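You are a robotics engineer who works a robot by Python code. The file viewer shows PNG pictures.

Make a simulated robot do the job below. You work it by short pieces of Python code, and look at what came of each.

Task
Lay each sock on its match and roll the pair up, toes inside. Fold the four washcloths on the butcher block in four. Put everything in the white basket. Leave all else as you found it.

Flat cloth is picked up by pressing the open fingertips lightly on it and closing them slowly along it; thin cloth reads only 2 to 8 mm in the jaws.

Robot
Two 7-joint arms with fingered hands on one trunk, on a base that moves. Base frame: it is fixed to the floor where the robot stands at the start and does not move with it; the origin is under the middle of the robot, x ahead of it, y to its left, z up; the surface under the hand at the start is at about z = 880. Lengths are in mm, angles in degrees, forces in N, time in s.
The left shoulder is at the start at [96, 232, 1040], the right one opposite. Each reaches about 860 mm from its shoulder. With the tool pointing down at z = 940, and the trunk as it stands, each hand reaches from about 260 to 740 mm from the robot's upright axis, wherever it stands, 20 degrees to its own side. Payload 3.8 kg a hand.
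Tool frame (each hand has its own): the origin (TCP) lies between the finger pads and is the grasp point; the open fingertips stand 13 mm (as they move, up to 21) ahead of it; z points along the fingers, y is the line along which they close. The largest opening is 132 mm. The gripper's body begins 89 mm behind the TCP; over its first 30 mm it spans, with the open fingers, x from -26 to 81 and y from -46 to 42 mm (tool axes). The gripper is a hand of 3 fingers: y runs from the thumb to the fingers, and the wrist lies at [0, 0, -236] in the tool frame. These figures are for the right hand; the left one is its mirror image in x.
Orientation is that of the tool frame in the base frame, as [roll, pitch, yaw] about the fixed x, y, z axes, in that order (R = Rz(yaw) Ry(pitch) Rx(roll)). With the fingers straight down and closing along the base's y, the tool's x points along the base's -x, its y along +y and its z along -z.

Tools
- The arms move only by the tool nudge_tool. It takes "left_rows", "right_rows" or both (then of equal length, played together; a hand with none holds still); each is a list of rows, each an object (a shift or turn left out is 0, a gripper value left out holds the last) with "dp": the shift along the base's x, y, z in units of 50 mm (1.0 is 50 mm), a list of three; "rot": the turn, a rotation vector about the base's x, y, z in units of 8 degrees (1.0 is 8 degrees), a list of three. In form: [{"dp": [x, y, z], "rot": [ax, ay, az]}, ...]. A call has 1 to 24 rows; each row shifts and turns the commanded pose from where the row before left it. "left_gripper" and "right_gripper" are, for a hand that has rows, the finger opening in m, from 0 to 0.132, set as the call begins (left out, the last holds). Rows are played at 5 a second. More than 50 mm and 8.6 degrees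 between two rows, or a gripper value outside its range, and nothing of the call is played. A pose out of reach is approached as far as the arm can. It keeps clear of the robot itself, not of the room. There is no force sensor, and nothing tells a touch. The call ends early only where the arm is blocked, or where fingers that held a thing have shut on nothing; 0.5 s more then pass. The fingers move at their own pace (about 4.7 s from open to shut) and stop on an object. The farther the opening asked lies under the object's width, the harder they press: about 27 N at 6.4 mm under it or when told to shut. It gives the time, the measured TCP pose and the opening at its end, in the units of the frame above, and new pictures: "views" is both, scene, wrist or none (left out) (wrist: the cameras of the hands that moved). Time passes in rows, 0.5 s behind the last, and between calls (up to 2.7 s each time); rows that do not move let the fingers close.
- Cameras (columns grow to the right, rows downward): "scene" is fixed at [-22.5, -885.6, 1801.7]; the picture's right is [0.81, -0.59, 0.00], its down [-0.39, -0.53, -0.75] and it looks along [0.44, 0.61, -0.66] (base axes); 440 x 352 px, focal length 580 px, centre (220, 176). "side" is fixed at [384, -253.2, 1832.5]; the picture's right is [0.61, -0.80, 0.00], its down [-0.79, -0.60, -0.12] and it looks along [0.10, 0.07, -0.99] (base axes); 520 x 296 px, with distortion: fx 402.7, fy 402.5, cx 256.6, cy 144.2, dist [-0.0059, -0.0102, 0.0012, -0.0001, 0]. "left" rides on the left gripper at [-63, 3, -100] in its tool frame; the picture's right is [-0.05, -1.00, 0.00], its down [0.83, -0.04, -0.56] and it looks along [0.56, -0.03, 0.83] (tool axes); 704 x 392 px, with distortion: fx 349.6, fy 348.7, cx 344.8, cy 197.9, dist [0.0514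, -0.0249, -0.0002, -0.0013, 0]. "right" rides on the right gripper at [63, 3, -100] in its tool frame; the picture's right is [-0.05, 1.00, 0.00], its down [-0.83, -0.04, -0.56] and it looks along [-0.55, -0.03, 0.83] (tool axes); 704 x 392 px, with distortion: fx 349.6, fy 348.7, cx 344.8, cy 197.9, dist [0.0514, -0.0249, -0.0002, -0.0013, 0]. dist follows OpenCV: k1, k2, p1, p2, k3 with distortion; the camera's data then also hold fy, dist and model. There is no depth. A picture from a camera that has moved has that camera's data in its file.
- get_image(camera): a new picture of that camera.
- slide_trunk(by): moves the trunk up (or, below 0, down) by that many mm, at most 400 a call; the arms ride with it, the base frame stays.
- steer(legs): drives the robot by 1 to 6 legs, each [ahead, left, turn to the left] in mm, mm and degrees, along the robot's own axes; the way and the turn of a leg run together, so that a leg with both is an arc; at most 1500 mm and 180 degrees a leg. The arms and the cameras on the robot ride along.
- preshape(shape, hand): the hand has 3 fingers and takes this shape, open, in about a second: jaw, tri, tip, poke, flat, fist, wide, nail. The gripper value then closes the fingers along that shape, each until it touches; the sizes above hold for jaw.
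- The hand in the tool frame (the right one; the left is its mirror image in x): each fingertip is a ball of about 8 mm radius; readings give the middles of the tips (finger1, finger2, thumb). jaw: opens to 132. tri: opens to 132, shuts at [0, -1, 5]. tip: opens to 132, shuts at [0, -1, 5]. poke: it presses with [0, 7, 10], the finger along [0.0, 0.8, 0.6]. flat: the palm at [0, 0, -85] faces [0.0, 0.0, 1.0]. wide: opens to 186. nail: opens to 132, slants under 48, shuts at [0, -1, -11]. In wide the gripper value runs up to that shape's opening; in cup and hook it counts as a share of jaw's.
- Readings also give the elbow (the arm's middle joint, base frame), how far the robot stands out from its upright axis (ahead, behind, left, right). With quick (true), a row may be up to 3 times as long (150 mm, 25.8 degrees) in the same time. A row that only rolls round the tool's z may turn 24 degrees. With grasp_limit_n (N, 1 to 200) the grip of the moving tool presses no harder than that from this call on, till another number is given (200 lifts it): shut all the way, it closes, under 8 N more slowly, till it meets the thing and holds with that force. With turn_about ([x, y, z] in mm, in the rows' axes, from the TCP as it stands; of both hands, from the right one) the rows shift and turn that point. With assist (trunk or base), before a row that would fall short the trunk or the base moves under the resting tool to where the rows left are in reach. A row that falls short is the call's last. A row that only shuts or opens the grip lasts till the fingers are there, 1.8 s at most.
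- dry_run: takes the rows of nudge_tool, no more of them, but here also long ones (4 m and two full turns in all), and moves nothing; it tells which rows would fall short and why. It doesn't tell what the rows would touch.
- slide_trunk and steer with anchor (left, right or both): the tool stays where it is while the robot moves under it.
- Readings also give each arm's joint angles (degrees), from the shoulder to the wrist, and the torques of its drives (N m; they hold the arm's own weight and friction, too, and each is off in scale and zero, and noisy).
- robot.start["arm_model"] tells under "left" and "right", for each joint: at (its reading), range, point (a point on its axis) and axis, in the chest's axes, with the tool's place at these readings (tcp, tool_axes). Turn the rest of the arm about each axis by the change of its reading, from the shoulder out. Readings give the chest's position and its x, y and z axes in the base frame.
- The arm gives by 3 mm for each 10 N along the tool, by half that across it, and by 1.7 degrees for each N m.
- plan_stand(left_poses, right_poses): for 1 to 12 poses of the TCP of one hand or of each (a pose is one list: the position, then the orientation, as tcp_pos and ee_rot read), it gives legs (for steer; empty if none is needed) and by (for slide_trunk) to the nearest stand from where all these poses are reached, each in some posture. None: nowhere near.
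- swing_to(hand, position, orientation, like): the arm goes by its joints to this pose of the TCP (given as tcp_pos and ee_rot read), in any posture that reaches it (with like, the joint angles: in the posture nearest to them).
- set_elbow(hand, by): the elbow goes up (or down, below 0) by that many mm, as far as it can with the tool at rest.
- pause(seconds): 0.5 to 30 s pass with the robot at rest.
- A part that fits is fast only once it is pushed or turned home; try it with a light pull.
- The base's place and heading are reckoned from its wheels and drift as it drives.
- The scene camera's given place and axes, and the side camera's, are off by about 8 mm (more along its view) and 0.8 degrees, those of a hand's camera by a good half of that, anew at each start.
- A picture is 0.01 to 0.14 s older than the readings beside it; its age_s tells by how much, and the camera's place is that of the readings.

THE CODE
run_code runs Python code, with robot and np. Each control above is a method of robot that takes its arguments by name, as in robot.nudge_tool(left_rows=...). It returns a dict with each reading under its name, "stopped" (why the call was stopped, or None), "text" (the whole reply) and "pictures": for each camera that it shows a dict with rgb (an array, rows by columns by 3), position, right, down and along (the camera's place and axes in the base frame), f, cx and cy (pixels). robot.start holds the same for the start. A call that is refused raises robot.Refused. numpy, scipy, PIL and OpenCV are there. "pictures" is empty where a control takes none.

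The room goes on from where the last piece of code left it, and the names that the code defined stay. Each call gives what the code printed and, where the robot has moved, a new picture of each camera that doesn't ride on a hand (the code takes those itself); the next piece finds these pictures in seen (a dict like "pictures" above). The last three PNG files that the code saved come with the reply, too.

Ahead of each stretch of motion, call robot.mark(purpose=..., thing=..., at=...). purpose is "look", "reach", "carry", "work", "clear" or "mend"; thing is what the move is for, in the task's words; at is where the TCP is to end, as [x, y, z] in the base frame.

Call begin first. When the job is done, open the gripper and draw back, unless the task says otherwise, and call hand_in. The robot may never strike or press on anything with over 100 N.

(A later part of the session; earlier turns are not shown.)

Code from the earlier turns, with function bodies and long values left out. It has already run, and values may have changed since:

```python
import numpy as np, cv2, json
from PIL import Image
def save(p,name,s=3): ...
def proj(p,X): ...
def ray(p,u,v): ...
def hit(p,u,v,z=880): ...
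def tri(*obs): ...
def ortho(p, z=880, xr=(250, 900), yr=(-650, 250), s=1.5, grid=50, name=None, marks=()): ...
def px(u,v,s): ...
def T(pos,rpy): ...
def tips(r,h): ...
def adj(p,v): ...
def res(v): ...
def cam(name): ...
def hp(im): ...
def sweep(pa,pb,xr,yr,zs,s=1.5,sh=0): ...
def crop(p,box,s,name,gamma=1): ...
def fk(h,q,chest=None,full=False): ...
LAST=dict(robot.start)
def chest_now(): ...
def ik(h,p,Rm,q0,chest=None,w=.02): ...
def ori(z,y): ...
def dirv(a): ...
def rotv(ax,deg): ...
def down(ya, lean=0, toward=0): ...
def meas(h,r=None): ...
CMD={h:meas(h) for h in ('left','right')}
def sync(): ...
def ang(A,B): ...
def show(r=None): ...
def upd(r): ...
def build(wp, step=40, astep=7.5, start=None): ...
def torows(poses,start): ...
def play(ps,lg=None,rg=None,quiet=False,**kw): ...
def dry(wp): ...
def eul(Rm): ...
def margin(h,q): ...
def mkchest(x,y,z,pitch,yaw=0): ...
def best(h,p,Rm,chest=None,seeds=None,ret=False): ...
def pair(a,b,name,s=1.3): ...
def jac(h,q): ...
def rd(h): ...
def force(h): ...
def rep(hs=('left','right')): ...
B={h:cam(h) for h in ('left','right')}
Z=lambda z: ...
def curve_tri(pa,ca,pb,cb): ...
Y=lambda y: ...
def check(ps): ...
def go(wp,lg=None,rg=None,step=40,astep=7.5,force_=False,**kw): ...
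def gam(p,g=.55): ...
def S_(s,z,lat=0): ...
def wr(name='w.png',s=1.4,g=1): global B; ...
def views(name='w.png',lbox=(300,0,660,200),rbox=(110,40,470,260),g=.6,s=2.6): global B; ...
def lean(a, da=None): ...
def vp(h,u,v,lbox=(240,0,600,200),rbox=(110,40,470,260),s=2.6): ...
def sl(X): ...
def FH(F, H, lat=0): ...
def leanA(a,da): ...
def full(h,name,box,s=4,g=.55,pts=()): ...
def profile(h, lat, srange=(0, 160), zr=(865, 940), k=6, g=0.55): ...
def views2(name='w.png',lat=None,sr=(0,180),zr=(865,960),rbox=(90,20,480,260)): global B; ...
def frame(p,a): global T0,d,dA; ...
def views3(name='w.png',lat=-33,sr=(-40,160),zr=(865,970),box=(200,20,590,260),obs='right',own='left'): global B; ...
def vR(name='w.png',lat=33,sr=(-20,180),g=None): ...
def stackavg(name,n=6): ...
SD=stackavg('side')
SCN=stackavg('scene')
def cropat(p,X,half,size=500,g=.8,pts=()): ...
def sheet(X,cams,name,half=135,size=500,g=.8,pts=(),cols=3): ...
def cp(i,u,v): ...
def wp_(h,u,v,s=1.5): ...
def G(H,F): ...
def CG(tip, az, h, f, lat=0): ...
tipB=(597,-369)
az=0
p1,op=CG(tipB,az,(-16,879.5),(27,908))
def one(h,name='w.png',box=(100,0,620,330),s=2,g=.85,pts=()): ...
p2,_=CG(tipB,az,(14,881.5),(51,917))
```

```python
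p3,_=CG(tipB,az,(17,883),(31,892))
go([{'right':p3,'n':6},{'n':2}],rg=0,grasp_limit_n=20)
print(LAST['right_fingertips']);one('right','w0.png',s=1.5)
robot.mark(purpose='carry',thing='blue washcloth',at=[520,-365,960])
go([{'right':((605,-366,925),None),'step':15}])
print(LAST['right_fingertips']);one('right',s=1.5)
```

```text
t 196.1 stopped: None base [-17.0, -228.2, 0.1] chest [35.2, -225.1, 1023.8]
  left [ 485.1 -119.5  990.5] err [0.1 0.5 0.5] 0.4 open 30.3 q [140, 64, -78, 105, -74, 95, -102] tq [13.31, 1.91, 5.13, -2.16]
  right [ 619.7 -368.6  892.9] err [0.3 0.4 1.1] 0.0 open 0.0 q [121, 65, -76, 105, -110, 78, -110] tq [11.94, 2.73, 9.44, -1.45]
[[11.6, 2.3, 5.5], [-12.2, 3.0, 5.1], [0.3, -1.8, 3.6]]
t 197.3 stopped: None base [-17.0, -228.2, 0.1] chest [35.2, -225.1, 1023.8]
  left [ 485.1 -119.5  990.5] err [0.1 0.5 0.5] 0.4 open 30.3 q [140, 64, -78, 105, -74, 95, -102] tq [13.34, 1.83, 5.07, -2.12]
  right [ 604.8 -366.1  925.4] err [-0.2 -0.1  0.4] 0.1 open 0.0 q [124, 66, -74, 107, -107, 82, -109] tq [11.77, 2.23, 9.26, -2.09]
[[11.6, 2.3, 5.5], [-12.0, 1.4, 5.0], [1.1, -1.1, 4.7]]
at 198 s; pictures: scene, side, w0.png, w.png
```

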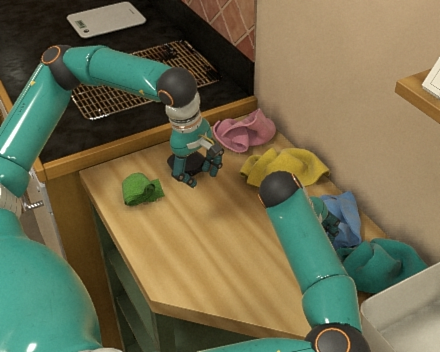

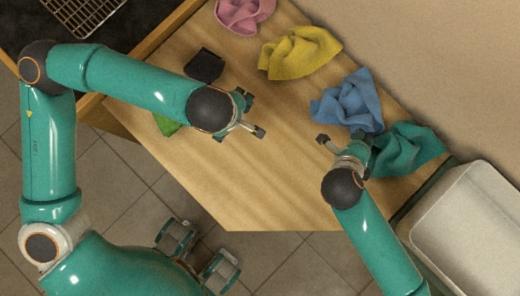

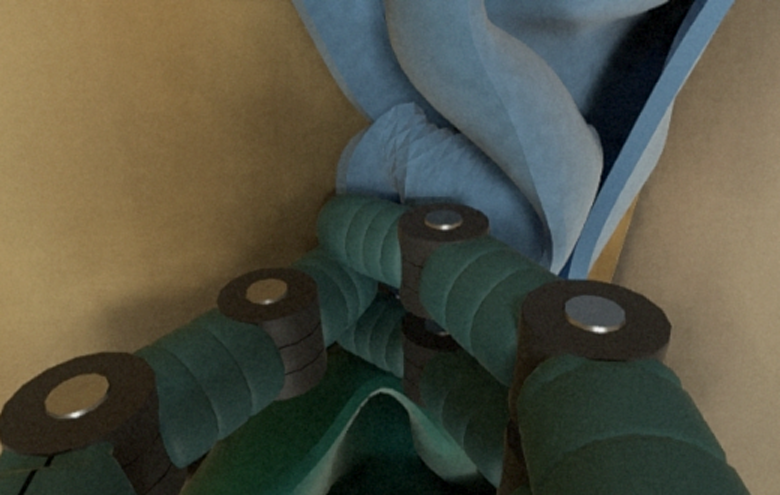

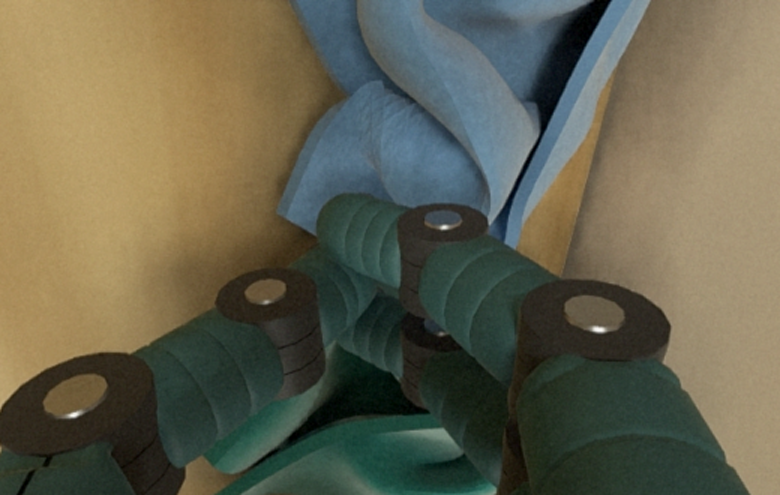

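```python
robot.mark(purpose='mend',thing='blue washcloth corner',at=[625,-368,891])
go([{'right':((612,-366,930),down(0,6,0)),'n':7}],rg=40,grasp_limit_n=200)
one('right',s=1.8)
Image.fromarray(np.hstack([ortho(p,z,(560,720),(-440,-280),4,grid=10,marks=list(tips(LAST,'right'))) for p,z in ((B['right'],883),)])).save('o.png')
```

```text
t 199.8 stopped: None base [-17.0, -228.2, 0.1] chest [35.3, -225.0, 1022.2]
  left [ 485.1 -119.4  990.5] err [0.1 0.6 0.5] 0.4 open 30.3 q [141, 64, -77, 104, -73, 95, -102] tq [13.03, 2.01, 5.19, -2.12]
  right [ 612.7 -365.7  930.7] err [0.7 0.3 0.7] 0.1 open 39.8 q [128, 54, -75, 74, -83, 96, -131] tq [13.52, 2.71, 8.73, -0.61]
at 200 s; pictures: scene, side, w.png, o.png
```

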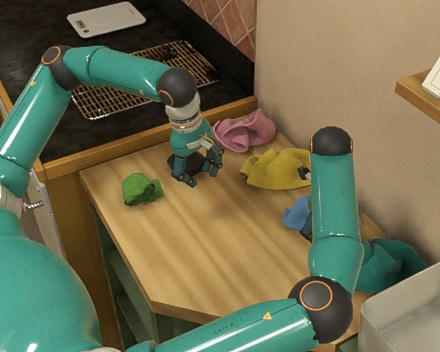

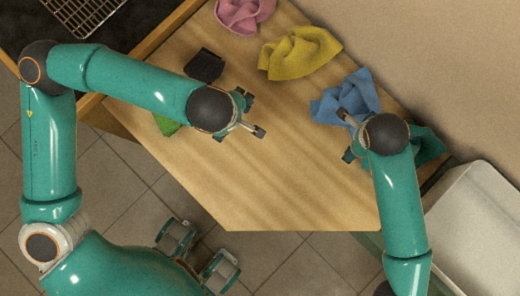

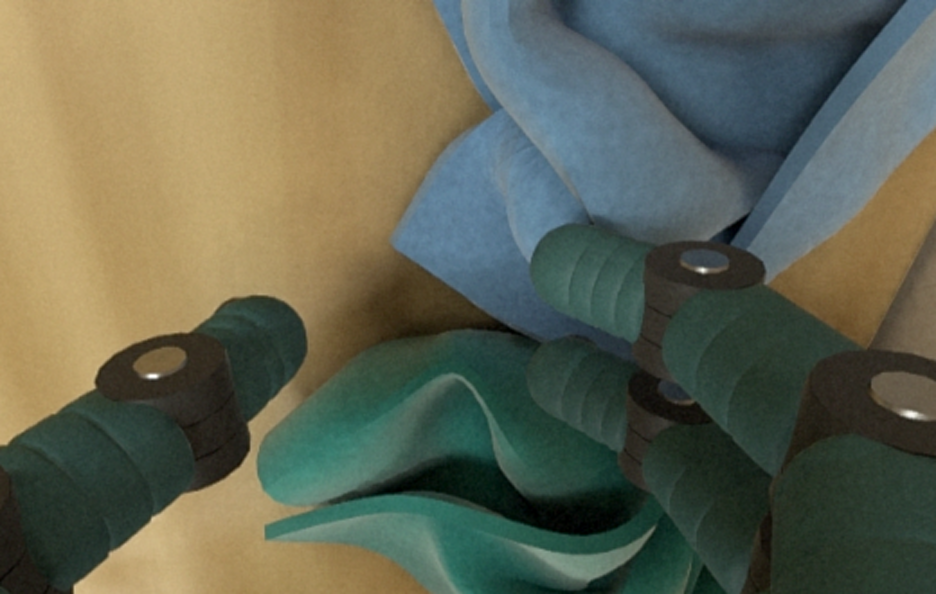

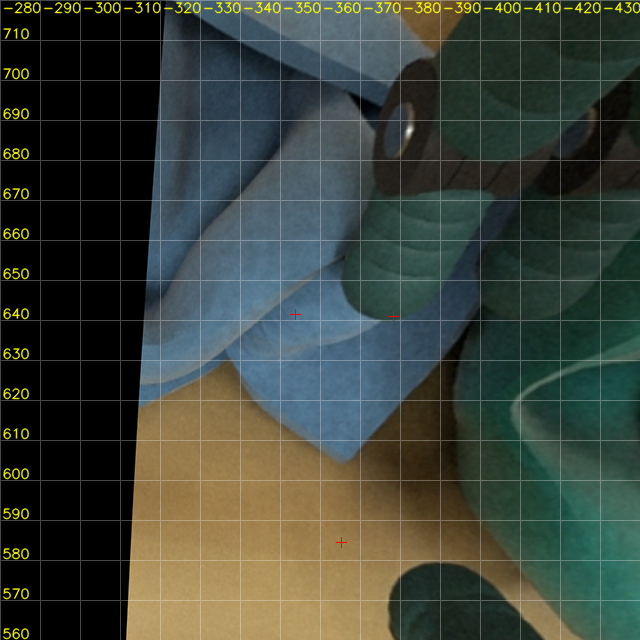

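```python
tipB=(605,-366);az=-14
p1,op=CG(tipB,az,(4,884),(55,887));print(op)
go([{'right':(p1[0]+Z(16),p1[1]),'n':3},{'right':p1,'step':8}],rg=op);print(tips(LAST,'right').round(1));one('right','w0.png',s=1.5)
p2,_=CG(tipB,az,(20,884),(37,885))
go([{'right':p2,'n':6},{'n':3}],rg=0,grasp_limit_n=25)
print(LAST['right_fingertips']);one('right',s=1.7)
```

```text
35.088159097779275
t 201.2 stopped: None base [-17.0, -228.2, 0.1] chest [35.1, -225.0, 1022.2]
  left [ 485.  -119.4  990.6] err [0.  0.6 0.6] 0.4 open 30.3 q [141, 64, -77, 104, -73, 95, -102] tq [13.28, 1.96, 5.15, -2.28]
  right [ 634.5 -372.7  891.5] err [0.2 0.6 1.4] 0.2 open 35.7 q [125, 50, -77, 65, -84, 95, -123] tq [14.0, 3.28, 7.31, -0.45]
[[ 662.4 -366.8  888.1]
 [ 656.6 -390.9  887.7]
 [ 609.3 -365.8  885.6]]
t 205.2 stopped: None base [-17.0, -228.2, 0.1] chest [35.0, -225.0, 1022.2]
  left [ 484.8 -119.3  990.6] err [-0.2  0.7  0.6] 0.4 open 30.3 q [141, 64, -77, 104, -73, 95, -102] tq [13.35, 1.85, 5.06, -2.27]
  right [ 634.  -372.6  891.8] err [0.6 0.5 2.7] 0.2 open 0.0 q [125, 50, -77, 65, -84, 95, -123] tq [12.14, 2.12, 5.88, -0.3]
[[12.0, 8.7, 4.9], [-12.1, 6.0, 6.2], [-0.7, -10.1, 4.6]]
at 205 s; pictures: scene, side, w0.png, w.png
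```

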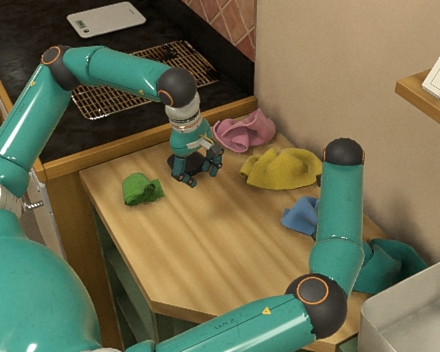

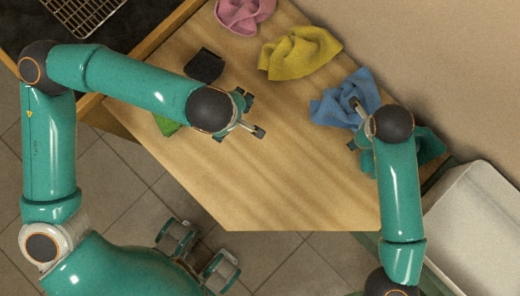

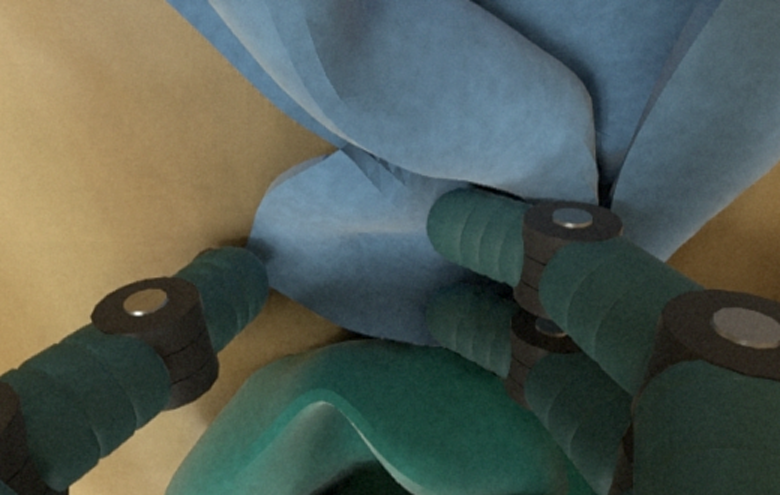

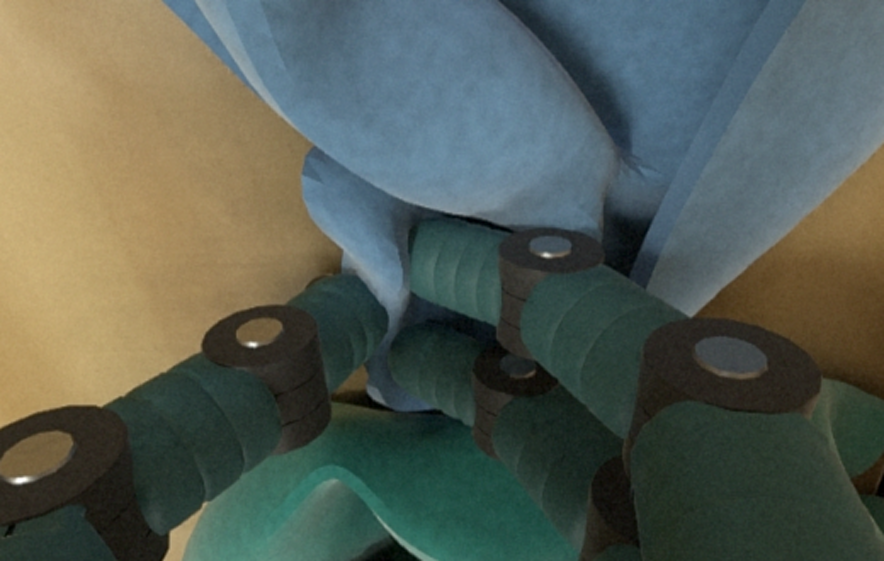

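```python
robot.mark(purpose='carry',thing='blue washcloth',at=[490,-385,975])
go([{'right':((622,-368,930),down(-14,10,-14)),'step':14},{'right':((560,-365,965),down(-10,25,-10)),'step':22},{'right':((490,-385,975),down(0,30,0)),'step':22}])
print(LAST['right_fingertips'])
def fixed(X,name='f.png',half=200,extra=(),pts=(),size=520):
    global SD,SCN
    SD=stackavg('side',4);SCN=stackavg('scene',4);cams=[SD,SCN]
    for h in extra: B[h]=cam(h);cams.append(B[h])
    sheet(X,cams,name,half,size,pts=pts,cols=2 if len(cams)!=3 else 3)
fixed((560,-300,910),size=650);wr(s=1.2,g=.85)
```

```text
t 208.0 stopped: None base [-17.0, -228.2, 0.1] chest [35.5, -224.9, 1023.6]
  left [ 485.2 -119.3  990.4] err [0.2 0.7 0.4] 0.4 open 30.3 q [140, 64, -78, 105, -74, 95, -102] tq [13.61, 1.61, 4.92, -2.21]
  right [ 489.9 -384.9  975.7] err [-0.1  0.1  0.7] 0.2 open 0.0 q [132, 77, -70, 126, -93, 90, -100] tq [9.36, 1.22, 8.27, -3.67]
[[12.0, 8.7, 4.9], [-12.1, 6.0, 6.2], [-0.1, -8.8, 4.3]]
at 208 s; pictures: scene, side, f.png, w.png
```

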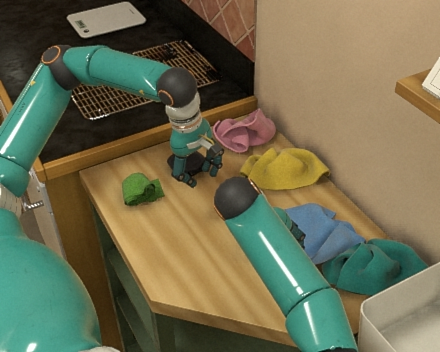

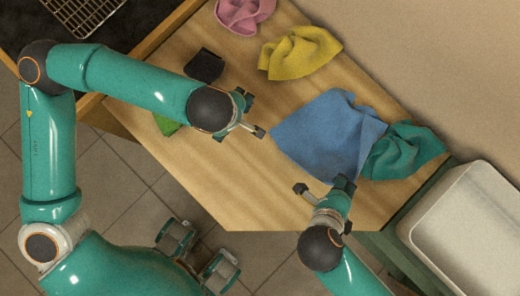

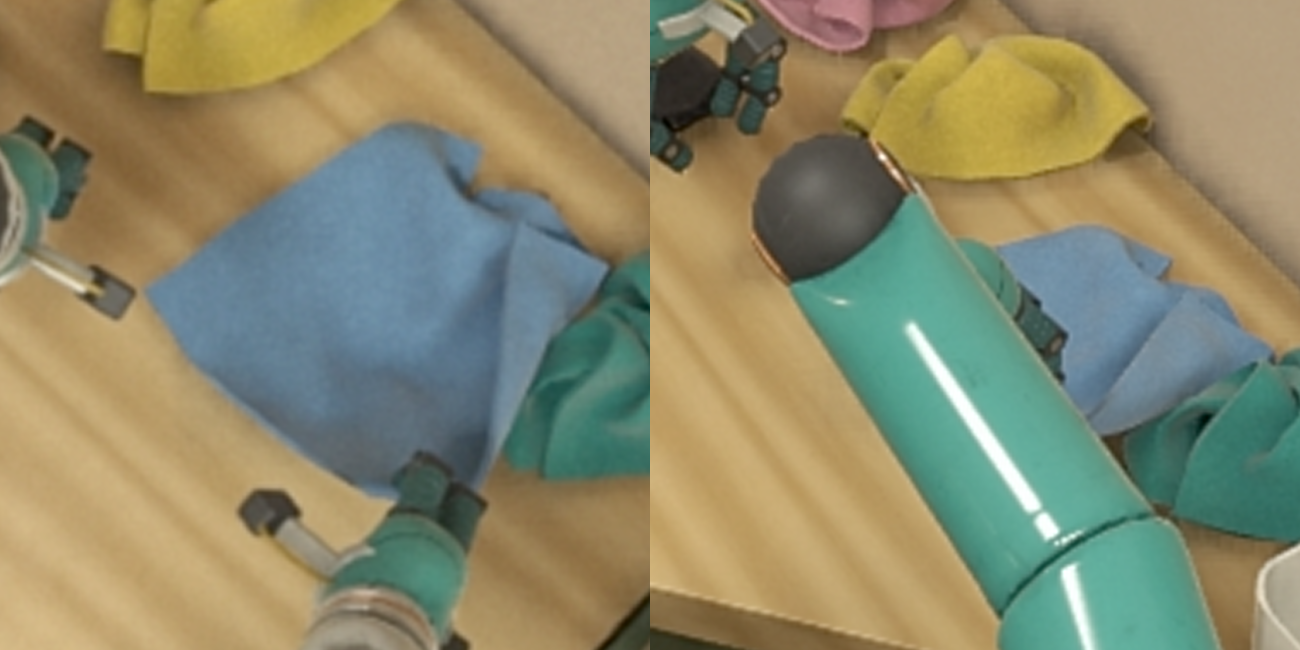

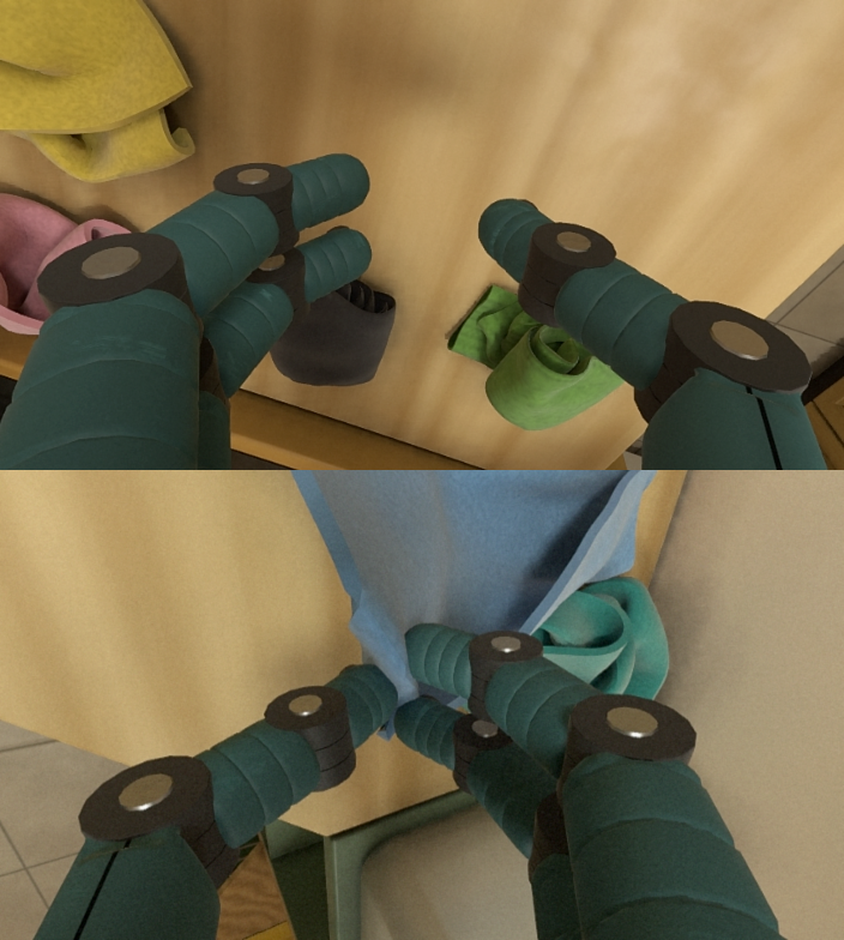

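```python
A_=hit(*cp(0,146,291),z=880);e1=hit(*cp(0,190,362),z=884);e2=hit(*cp(0,260,205),z=886)
print(A_.round(),np.degrees(np.arctan2(*(e1-A_)[[1,0]])),np.degrees(np.arctan2(*(e2-A_)[[1,0]])))
OFF={'left':np.array([0,12,3.]),'right':np.array([-8,13,0.])}
tipA=A_+OFF['left'];az=-35
p1,op=CG(tipA,az,(4,888),(56,888));print(op,p1[0])
robot.mark(purpose='reach',thing='blue washcloth second corner',at=p1[0].tolist())
go([{'left':(p1[0]+Z(38),p1[1])}],lg=op)
one('left',s=1.6)
ortho(B['left'],884,(470,630),(-290,-130),4,grid=10,name='o.png',marks=list(tips(LAST,'left')))
```

```text
[ 515. -199.  880.] -111.97707112436674 -16.033225899525398
36.00000000000003 [ 540.31738066 -204.46947226  892.5       ]
t 210.2 stopped: None base [-17.0, -228.2, 0.1] chest [35.0, -225.3, 1025.0]
  left [ 539.8 -204.6  930.4] err [-0.5 -0.1 -0.1] 0.5 open 36.0 q [133, 42, -78, 77, -75, 97, -150] tq [16.37, 4.3, 5.11, -1.12]
  right [ 490.2 -384.7  975.8] err [0.2 0.3 0.8] 0.3 open 0.0 q [131, 77, -70, 126, -93, 90, -100] tq [9.15, 1.5, 8.18, -3.2]
at 210 s; pictures: scene, side, w.png, o.png
```

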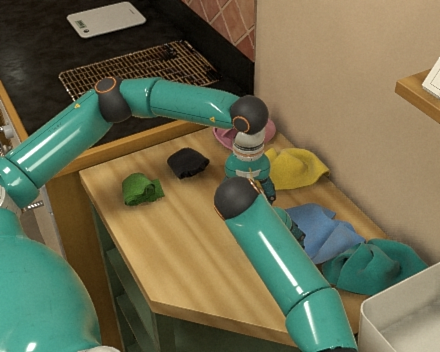

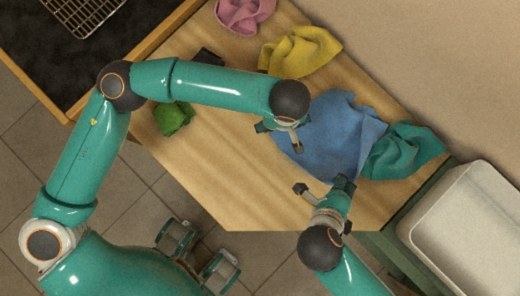

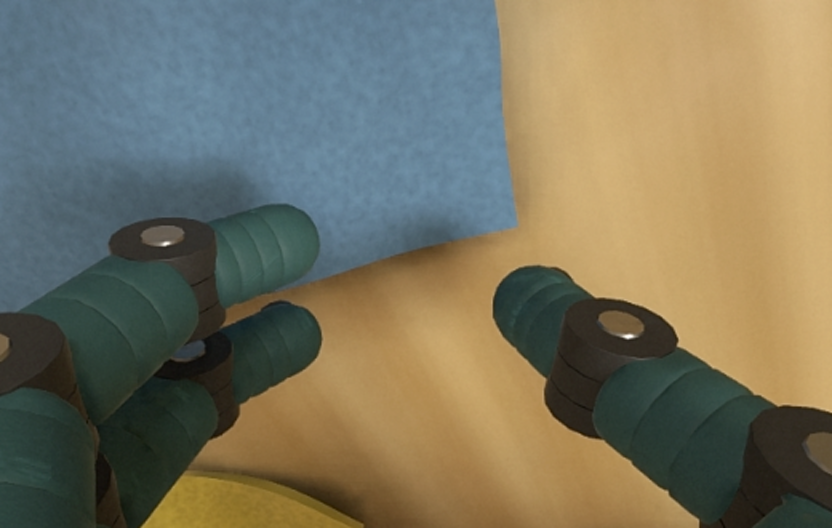

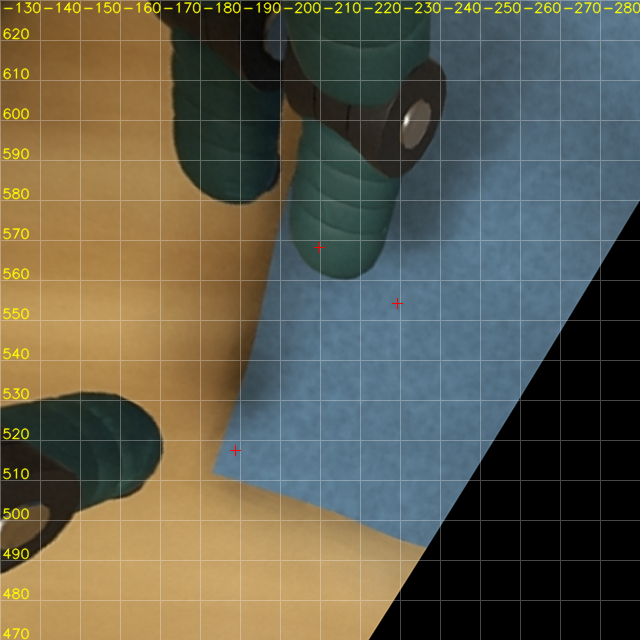

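```python
tipA=(512,-184);az=-46
p1,op=CG(tipA,az,(7,887.5),(58,887.5),lat=-1)
go([{'left':(p1[0]+Z(12),p1[1]),'n':3},{'left':p1,'step':7}]);print(tips(LAST,'left').round(1))
e=meas('left')[0][2]-CMD['left'][0][2];dz=0 if e>2 else e-3
p2,_=CG(tipA,az,(24,887.5+dz),(41,887.5+dz),lat=-1)
if dz: go([{'left':(p1[0]+Z(dz),None)}])
go([{'left':p2,'n':6},{'n':2}],lg=0,grasp_limit_n=25)
print(LAST['left_fingertips']);one('left',s=1.6)
```

```text
t 211.7 stopped: None base [-17.0, -228.2, 0.1] chest [34.6, -225.3, 1025.0]
  left [ 534.6 -208.9  895.7] err [ 0.  -0.1  3.7] 0.2 open 36.4 q [130, 42, -78, 81, -78, 94, -158] tq [14.15, 3.54, 3.71, -0.35]
  right [ 489.9 -384.8  975.9] err [-0.1  0.2  0.9] 0.3 open 0.0 q [131, 77, -70, 126, -93, 90, -100] tq [8.99, 1.08, 7.94, -3.18]
[[ 543.5 -234.7  890.7]
 [ 560.9 -218.4  890.1]
 [ 515.5 -189.1  891.6]]
t 215.5 stopped: None base [-17.0, -228.2, 0.1] chest [34.7, -225.3, 1025.0]
  left [ 534.6 -209.1  895.5] err [ 0.  -0.3  3.5] 0.3 open 0.0 q [130, 42, -78, 81, -78, 94, -158] tq [14.24, 3.37, 3.77, -0.79]
  right [ 489.9 -384.7  975.8] err [-0.1  0.3  0.8] 0.3 open 0.0 q [131, 77, -70, 126, -93, 90, -100] tq [9.37, 1.54, 8.06, -3.49]
[[-11.9, -3.7, 0.6], [12.0, 6.8, 5.2], [0.2, -2.3, 3.0]]
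at 216 s; pictures: scene, side, w.png
```

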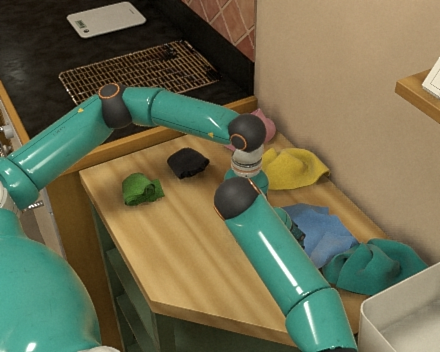

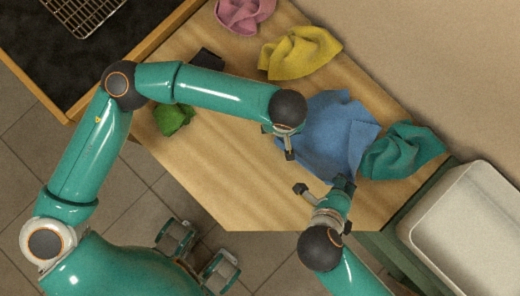

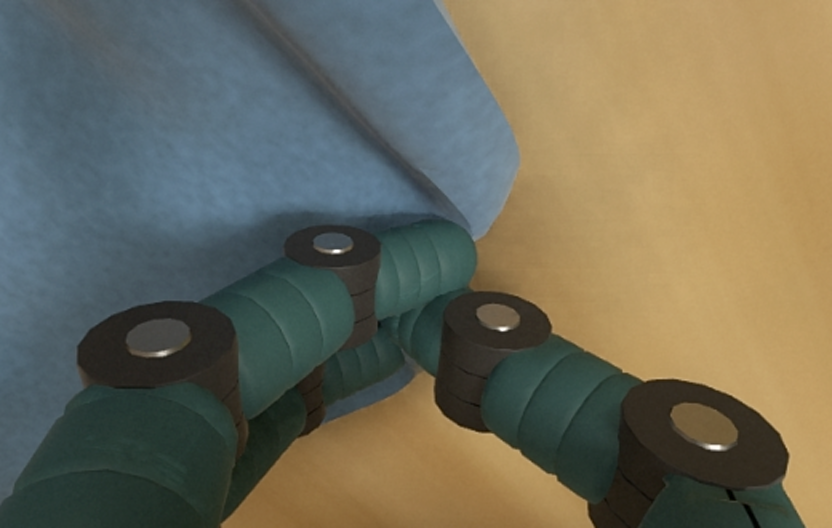

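```python
go([{'left':(CMD['left'][0]+Z(28),None),'step':12}])
print(LAST['left_fingertips']);one('left',s=1.6);fixed((540,-240,900),half=110,size=500)
```

```text
t 216.5 stopped: None base [-17.0, -228.2, 0.1] chest [34.9, -225.3, 1025.0]
  left [ 534.1 -208.3  920.3] err [-0.5  0.5  0.3] 0.2 open 0.0 q [132, 42, -77, 79, -76, 96, -159] tq [16.82, 3.58, 5.36, -1.38]
  right [ 490.1 -384.8  975.8] err [0.1 0.2 0.8] 0.3 open 0.0 q [131, 77, -70, 126, -93, 90, -100] tq [9.16, 1.02, 7.92, -3.21]
[[-11.9, -3.7, 0.6], [12.0, 6.8, 5.2], [0.1, -1.7, 3.2]]
at 217 s; pictures: scene, side, w.png, f.png
```

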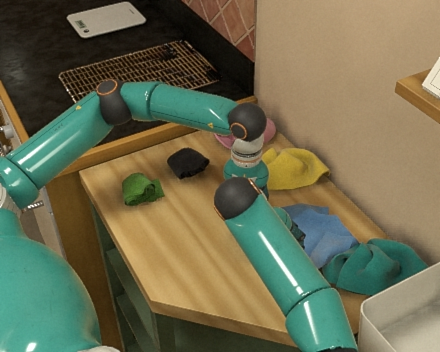

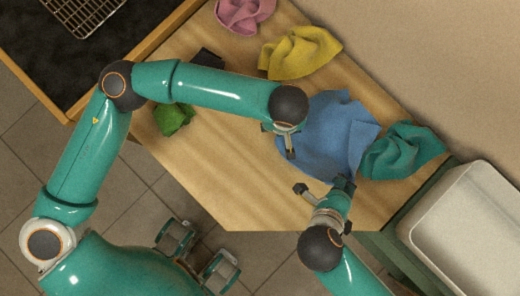

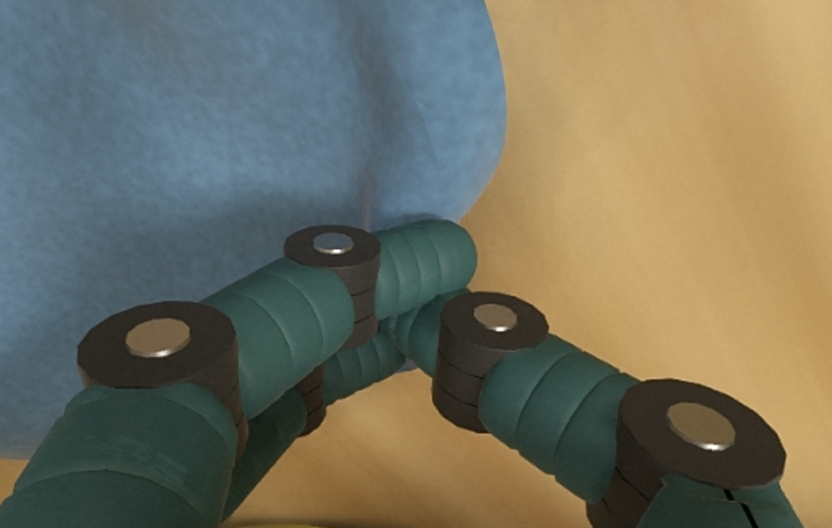

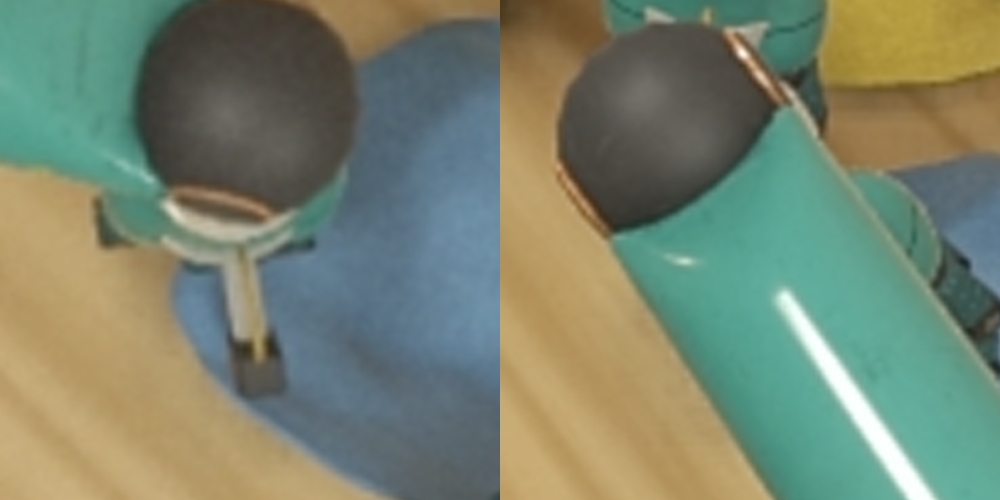

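```python
robot.mark(purpose='work',thing='blue washcloth: open it out',at=[470,-160,1010])
go([{'left':((505,-185,975),down(-30,22,-30)),'right':((490,-375,985),down(8,30,8)),'step':18}])
print(LAST['left_fingertips']);wr(s=1.2,g=.85);fixed((540,-290,930),half=180,size=600)
```

```text
t 217.9 stopped: None base [-17.0, -228.3, 0.1] chest [35.1, -225.4, 1024.7]
  left [ 504.5 -185.1  975.6] err [-0.5 -0.1  0.6] 0.4 open 0.0 q [135, 61, -73, 109, -84, 83, -130] tq [13.26, 2.16, 5.2, -2.31]
  right [ 490.3 -374.7  985.3] err [0.3 0.3 0.3] 0.2 open 0.0 q [131, 78, -68, 125, -92, 88, -109] tq [8.91, 1.39, 8.12, -3.68]
[[-11.9, -3.7, 0.6], [12.0, 6.8, 5.2], [0.6, -2.0, 2.1]]
at 218 s; pictures: scene, side, w.png, f.png
```

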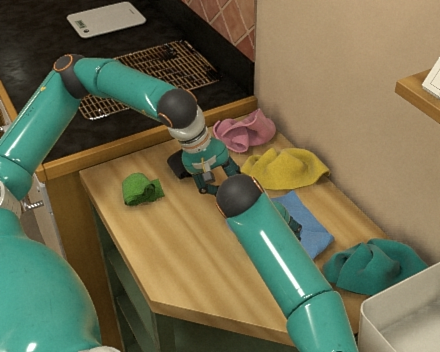

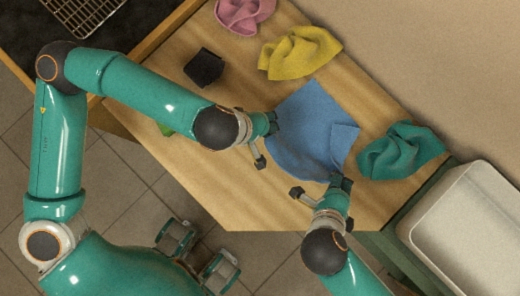

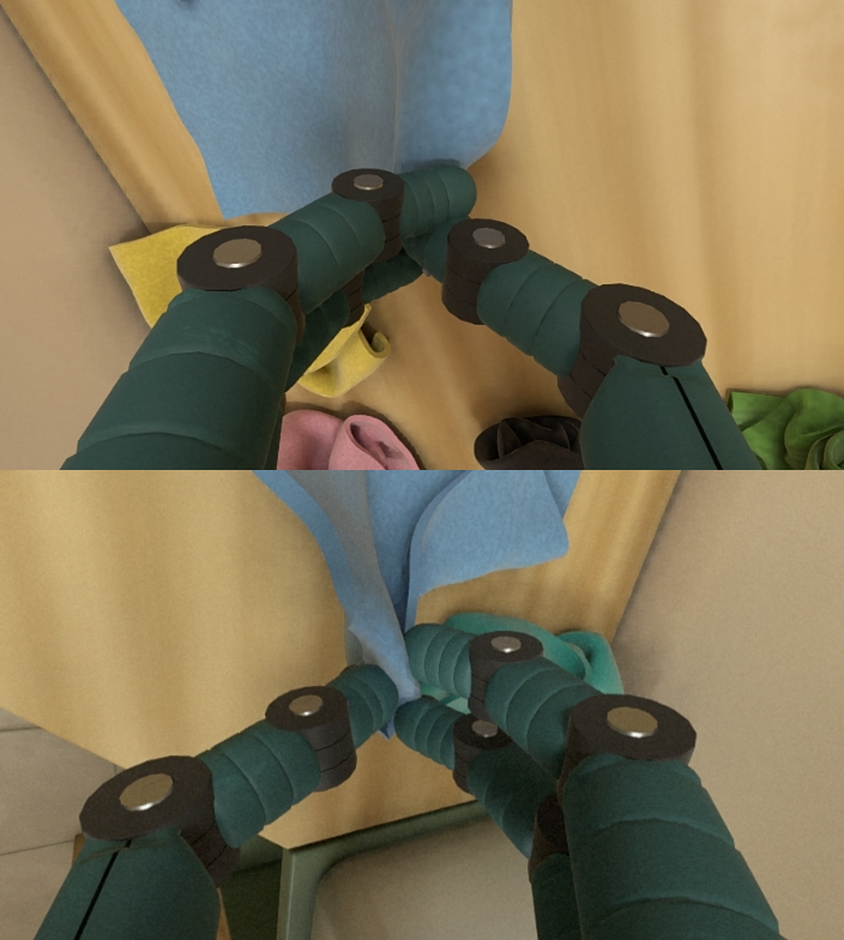

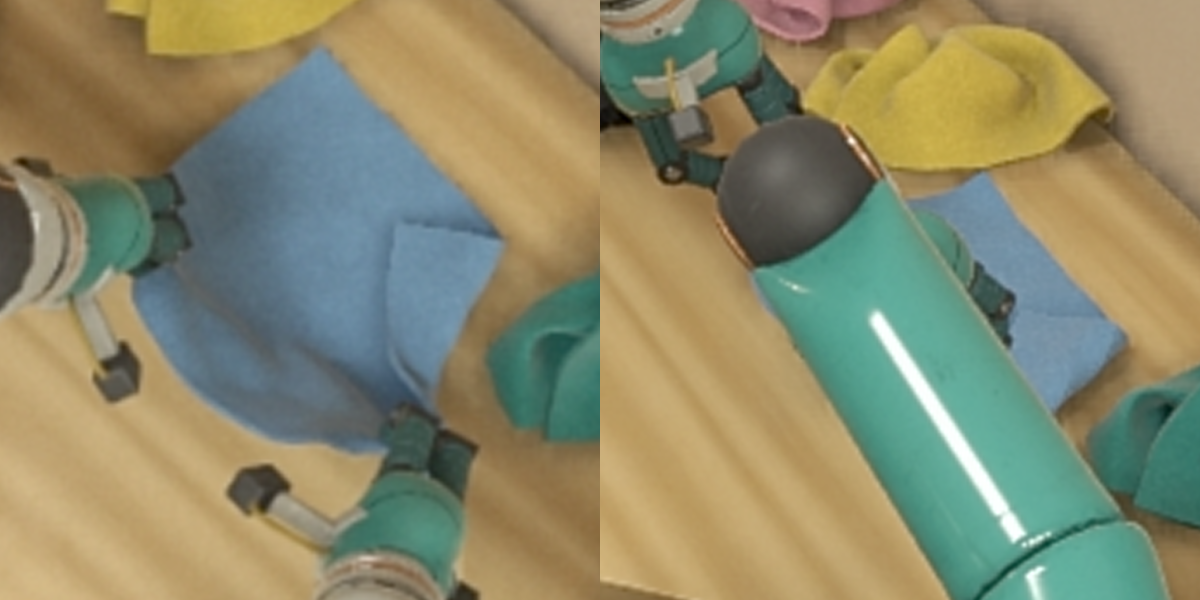

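```python
go([{'left':((490,-145,1060),down(-22,30,-22)),'right':((480,-348,1060),down(15,30,15)),'step':28},
    {'left':((440,-116,1150),down(-20,30,-20)),'right':((430,-330,1150),down(15,32,15)),'step':28}])
print(LAST['left_fingertips']);wr(s=1.2,g=.85);fixed((450,-235,1020),half=220,size=620)
```

```text
t 220.0 stopped: None base [-17.0, -228.2, 0.1] chest [34.9, -225.2, 1024.9]
  left [ 438.6 -116.5 1150.9] err [-1.4 -0.5  0.9] 0.1 open 0.0 q [152, 72, -63, 109, -72, 99, -123] tq [10.24, -0.32, 3.49, -3.28]
  right [ 429.9 -329.  1150.5] err [-0.1  1.   0.5] 0.4 open 0.0 q [150, 69, -59, 111, -74, 103, -114] tq [8.14, 0.14, 6.16, -4.81]
[[-11.9, -3.7, 0.6], [12.0, 6.8, 5.2], [-0.2, -1.8, 1.3]]
at 223 s; pictures: scene, side, w.png, f.png
```

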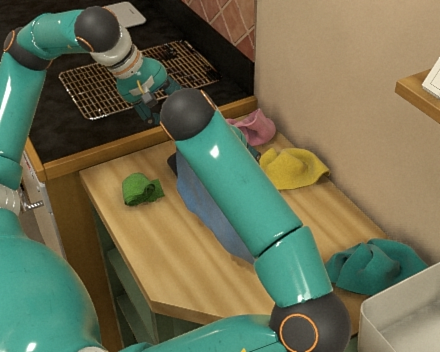

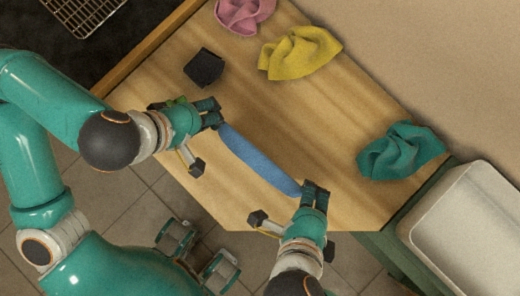

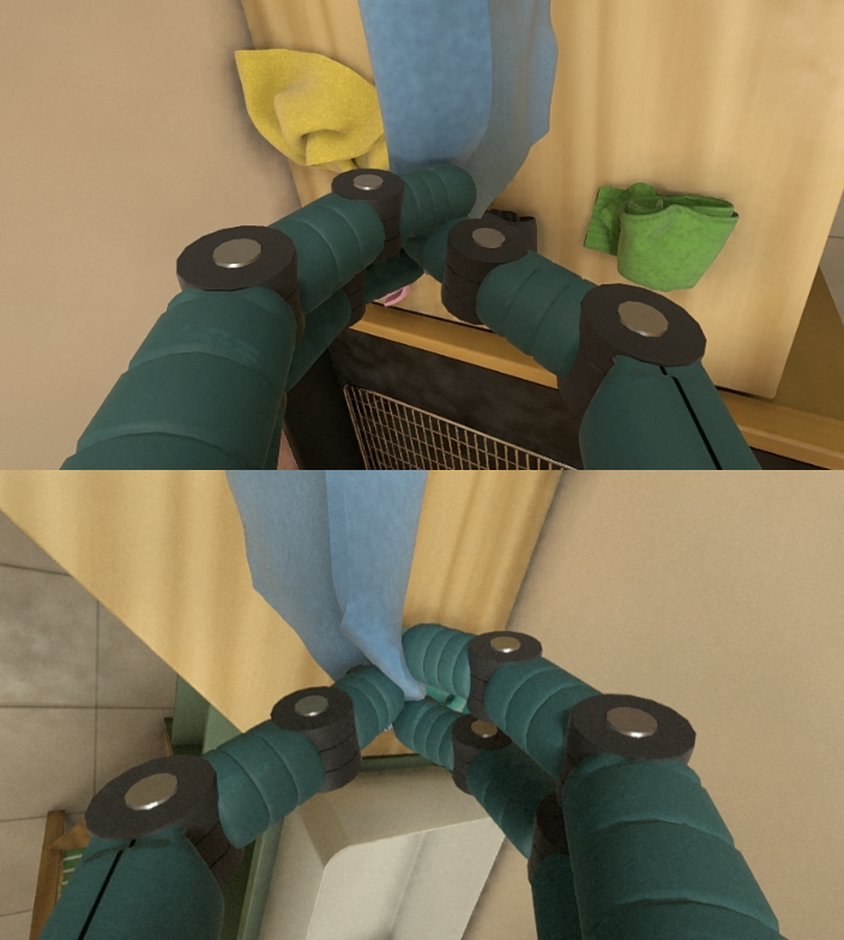

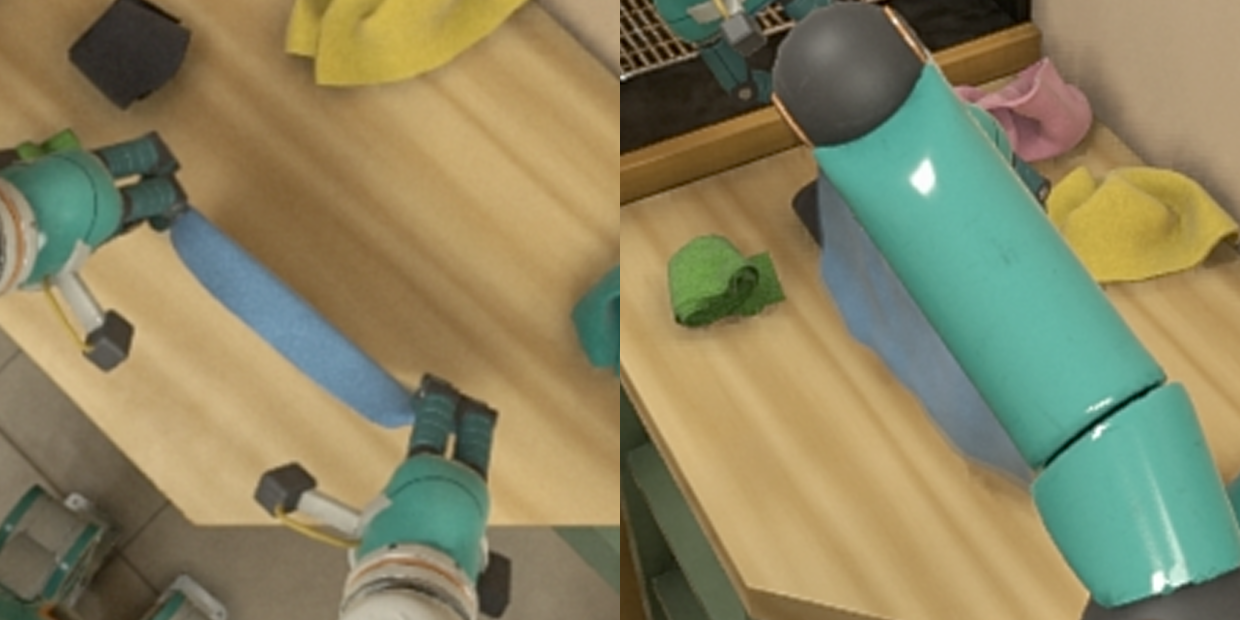

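```python
def shifted(p,h):
    q=dict(p);q['position']=np.asarray(p['position'])-OFF[h];return q
BL=shifted(B['left'],'left');BR=shifted(B['right'],'right')
print(tri((BL,*px(549,133,1.2)),cp(1,855,338)))
print(tri((BR,*px(253,587-470.4,1.2)),cp(1,968,462)))
full('left','l.png',(250,0,520,200),4,.8);full('right','r.png',(160,0,430,200),4,.8)
crop(SCN,(165,140,275,275),8,'c.png',.8)
```

```text
(array([486.16476434, -76.07832043, 842.60695585]), [2.109987798157796, 2.1099877981576793])
(array([ 416.66391687, -345.22414626,  992.63996449]), [15.471179871201405, 15.471179871201267])
at 223 s; pictures: l.png, r.png, c.png
```

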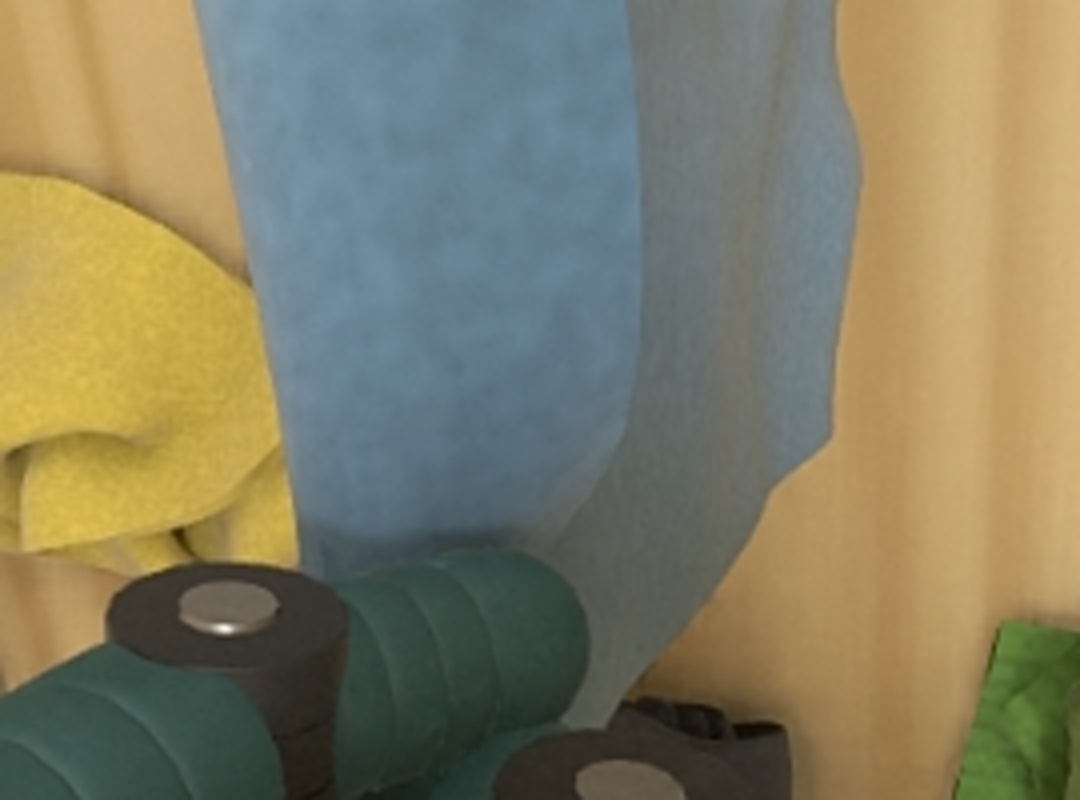

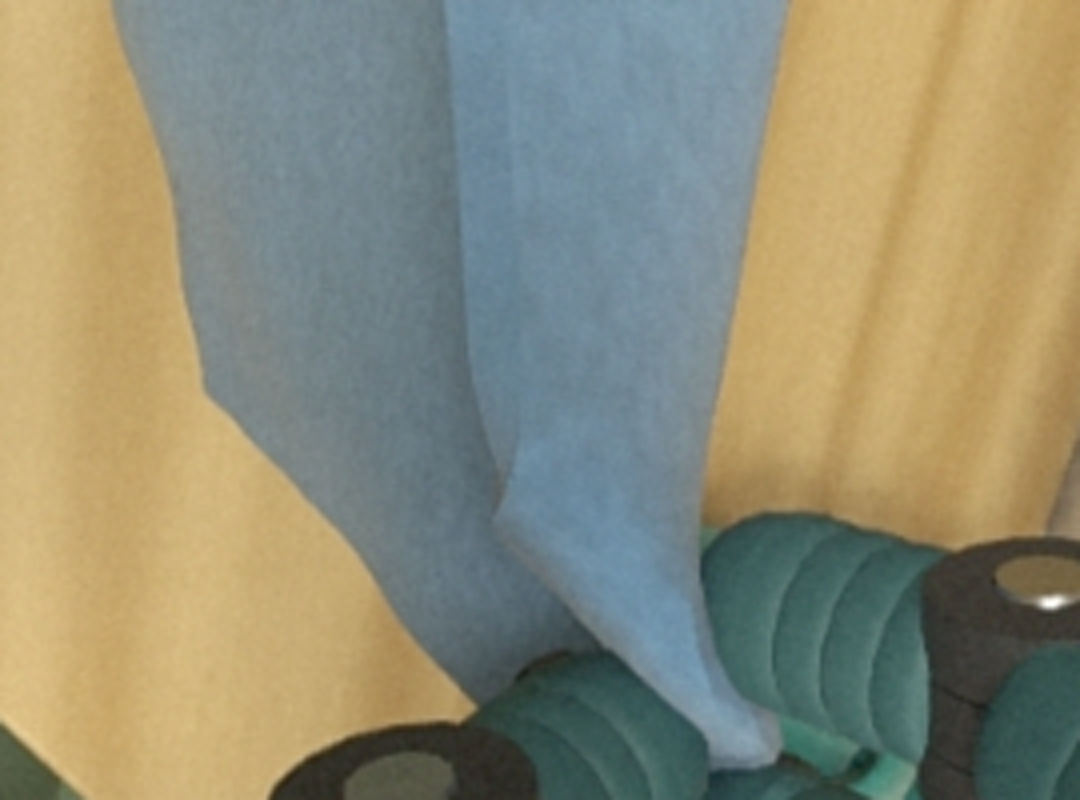

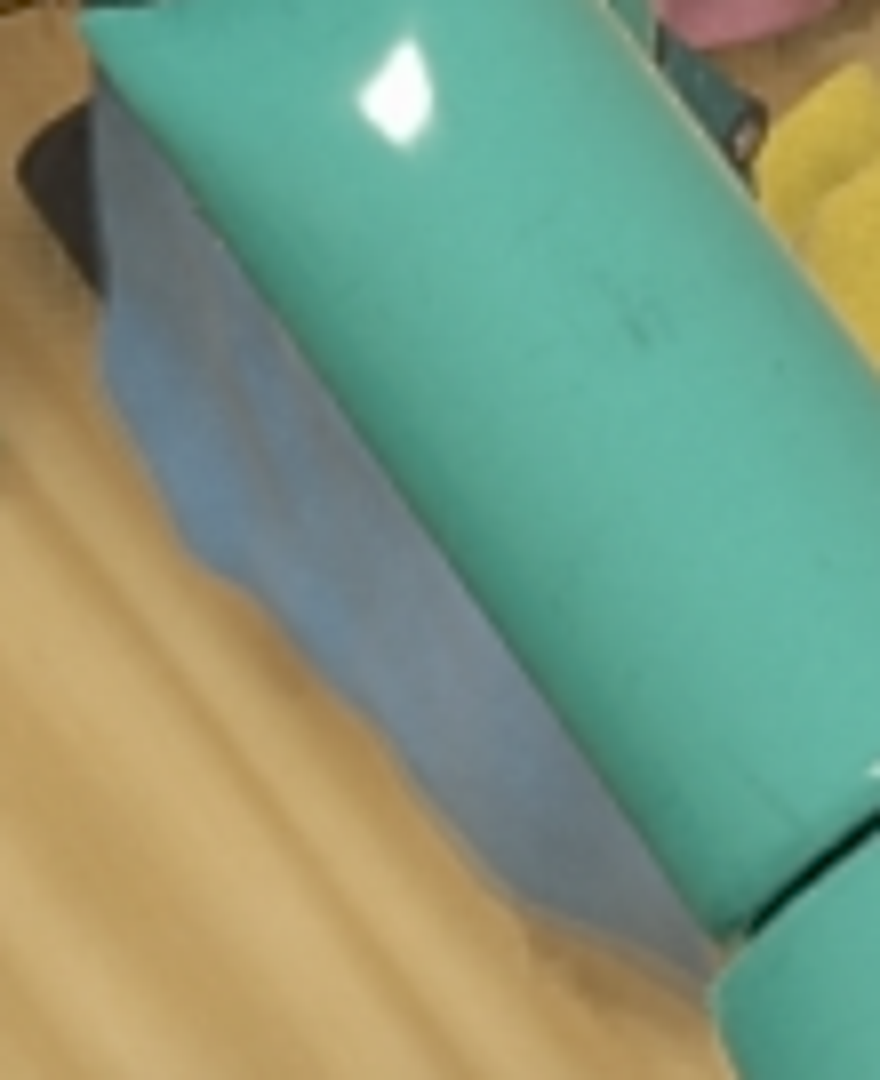

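```python
def frontal(p,x,yr=(-400,-60),zr=(860,1180),k=2,g=.8):
    ys=np.arange(yr[1],yr[0],-1/k);zs=np.arange(zr[1],zr[0],-1/k)
    X=np.stack(np.broadcast_arrays(np.full((1,1),float(x)),ys[None,:],zs[:,None]),-1)
    uv=np.nan_to_num(proj(p,X),nan=-9).astype(np.float32)
    im=cv2.remap(gam(p,g)['rgb'],uv[...,0],uv[...,1],cv2.INTER_CUBIC)
    for y in range(yr[0],yr[1]+1,50):
        for z in range(900,zr[1],50): cv2.drawMarker(im,(int((yr[1]-y)*k),int((zr[1]-z)*k)),(255,255,0),cv2.MARKER_CROSS,5,1)
        cv2.putText(im,str(y),(int((yr[1]-y)*k),12),0,.4,(255,255,0),1,cv2.LINE_AA)
    for z in range(900,zr[1],50): cv2.putText(im,str(z),(2,int((zr[1]-z)*k)),0,.4,(255,255,0),1,cv2.LINE_AA)
    return im
Image.fromarray(np.hstack([frontal(p,440,k=1.5) for p in (SCN,BL,BR)])).save('o.png')
```

```text
at 223 s; pictures: o.png
```

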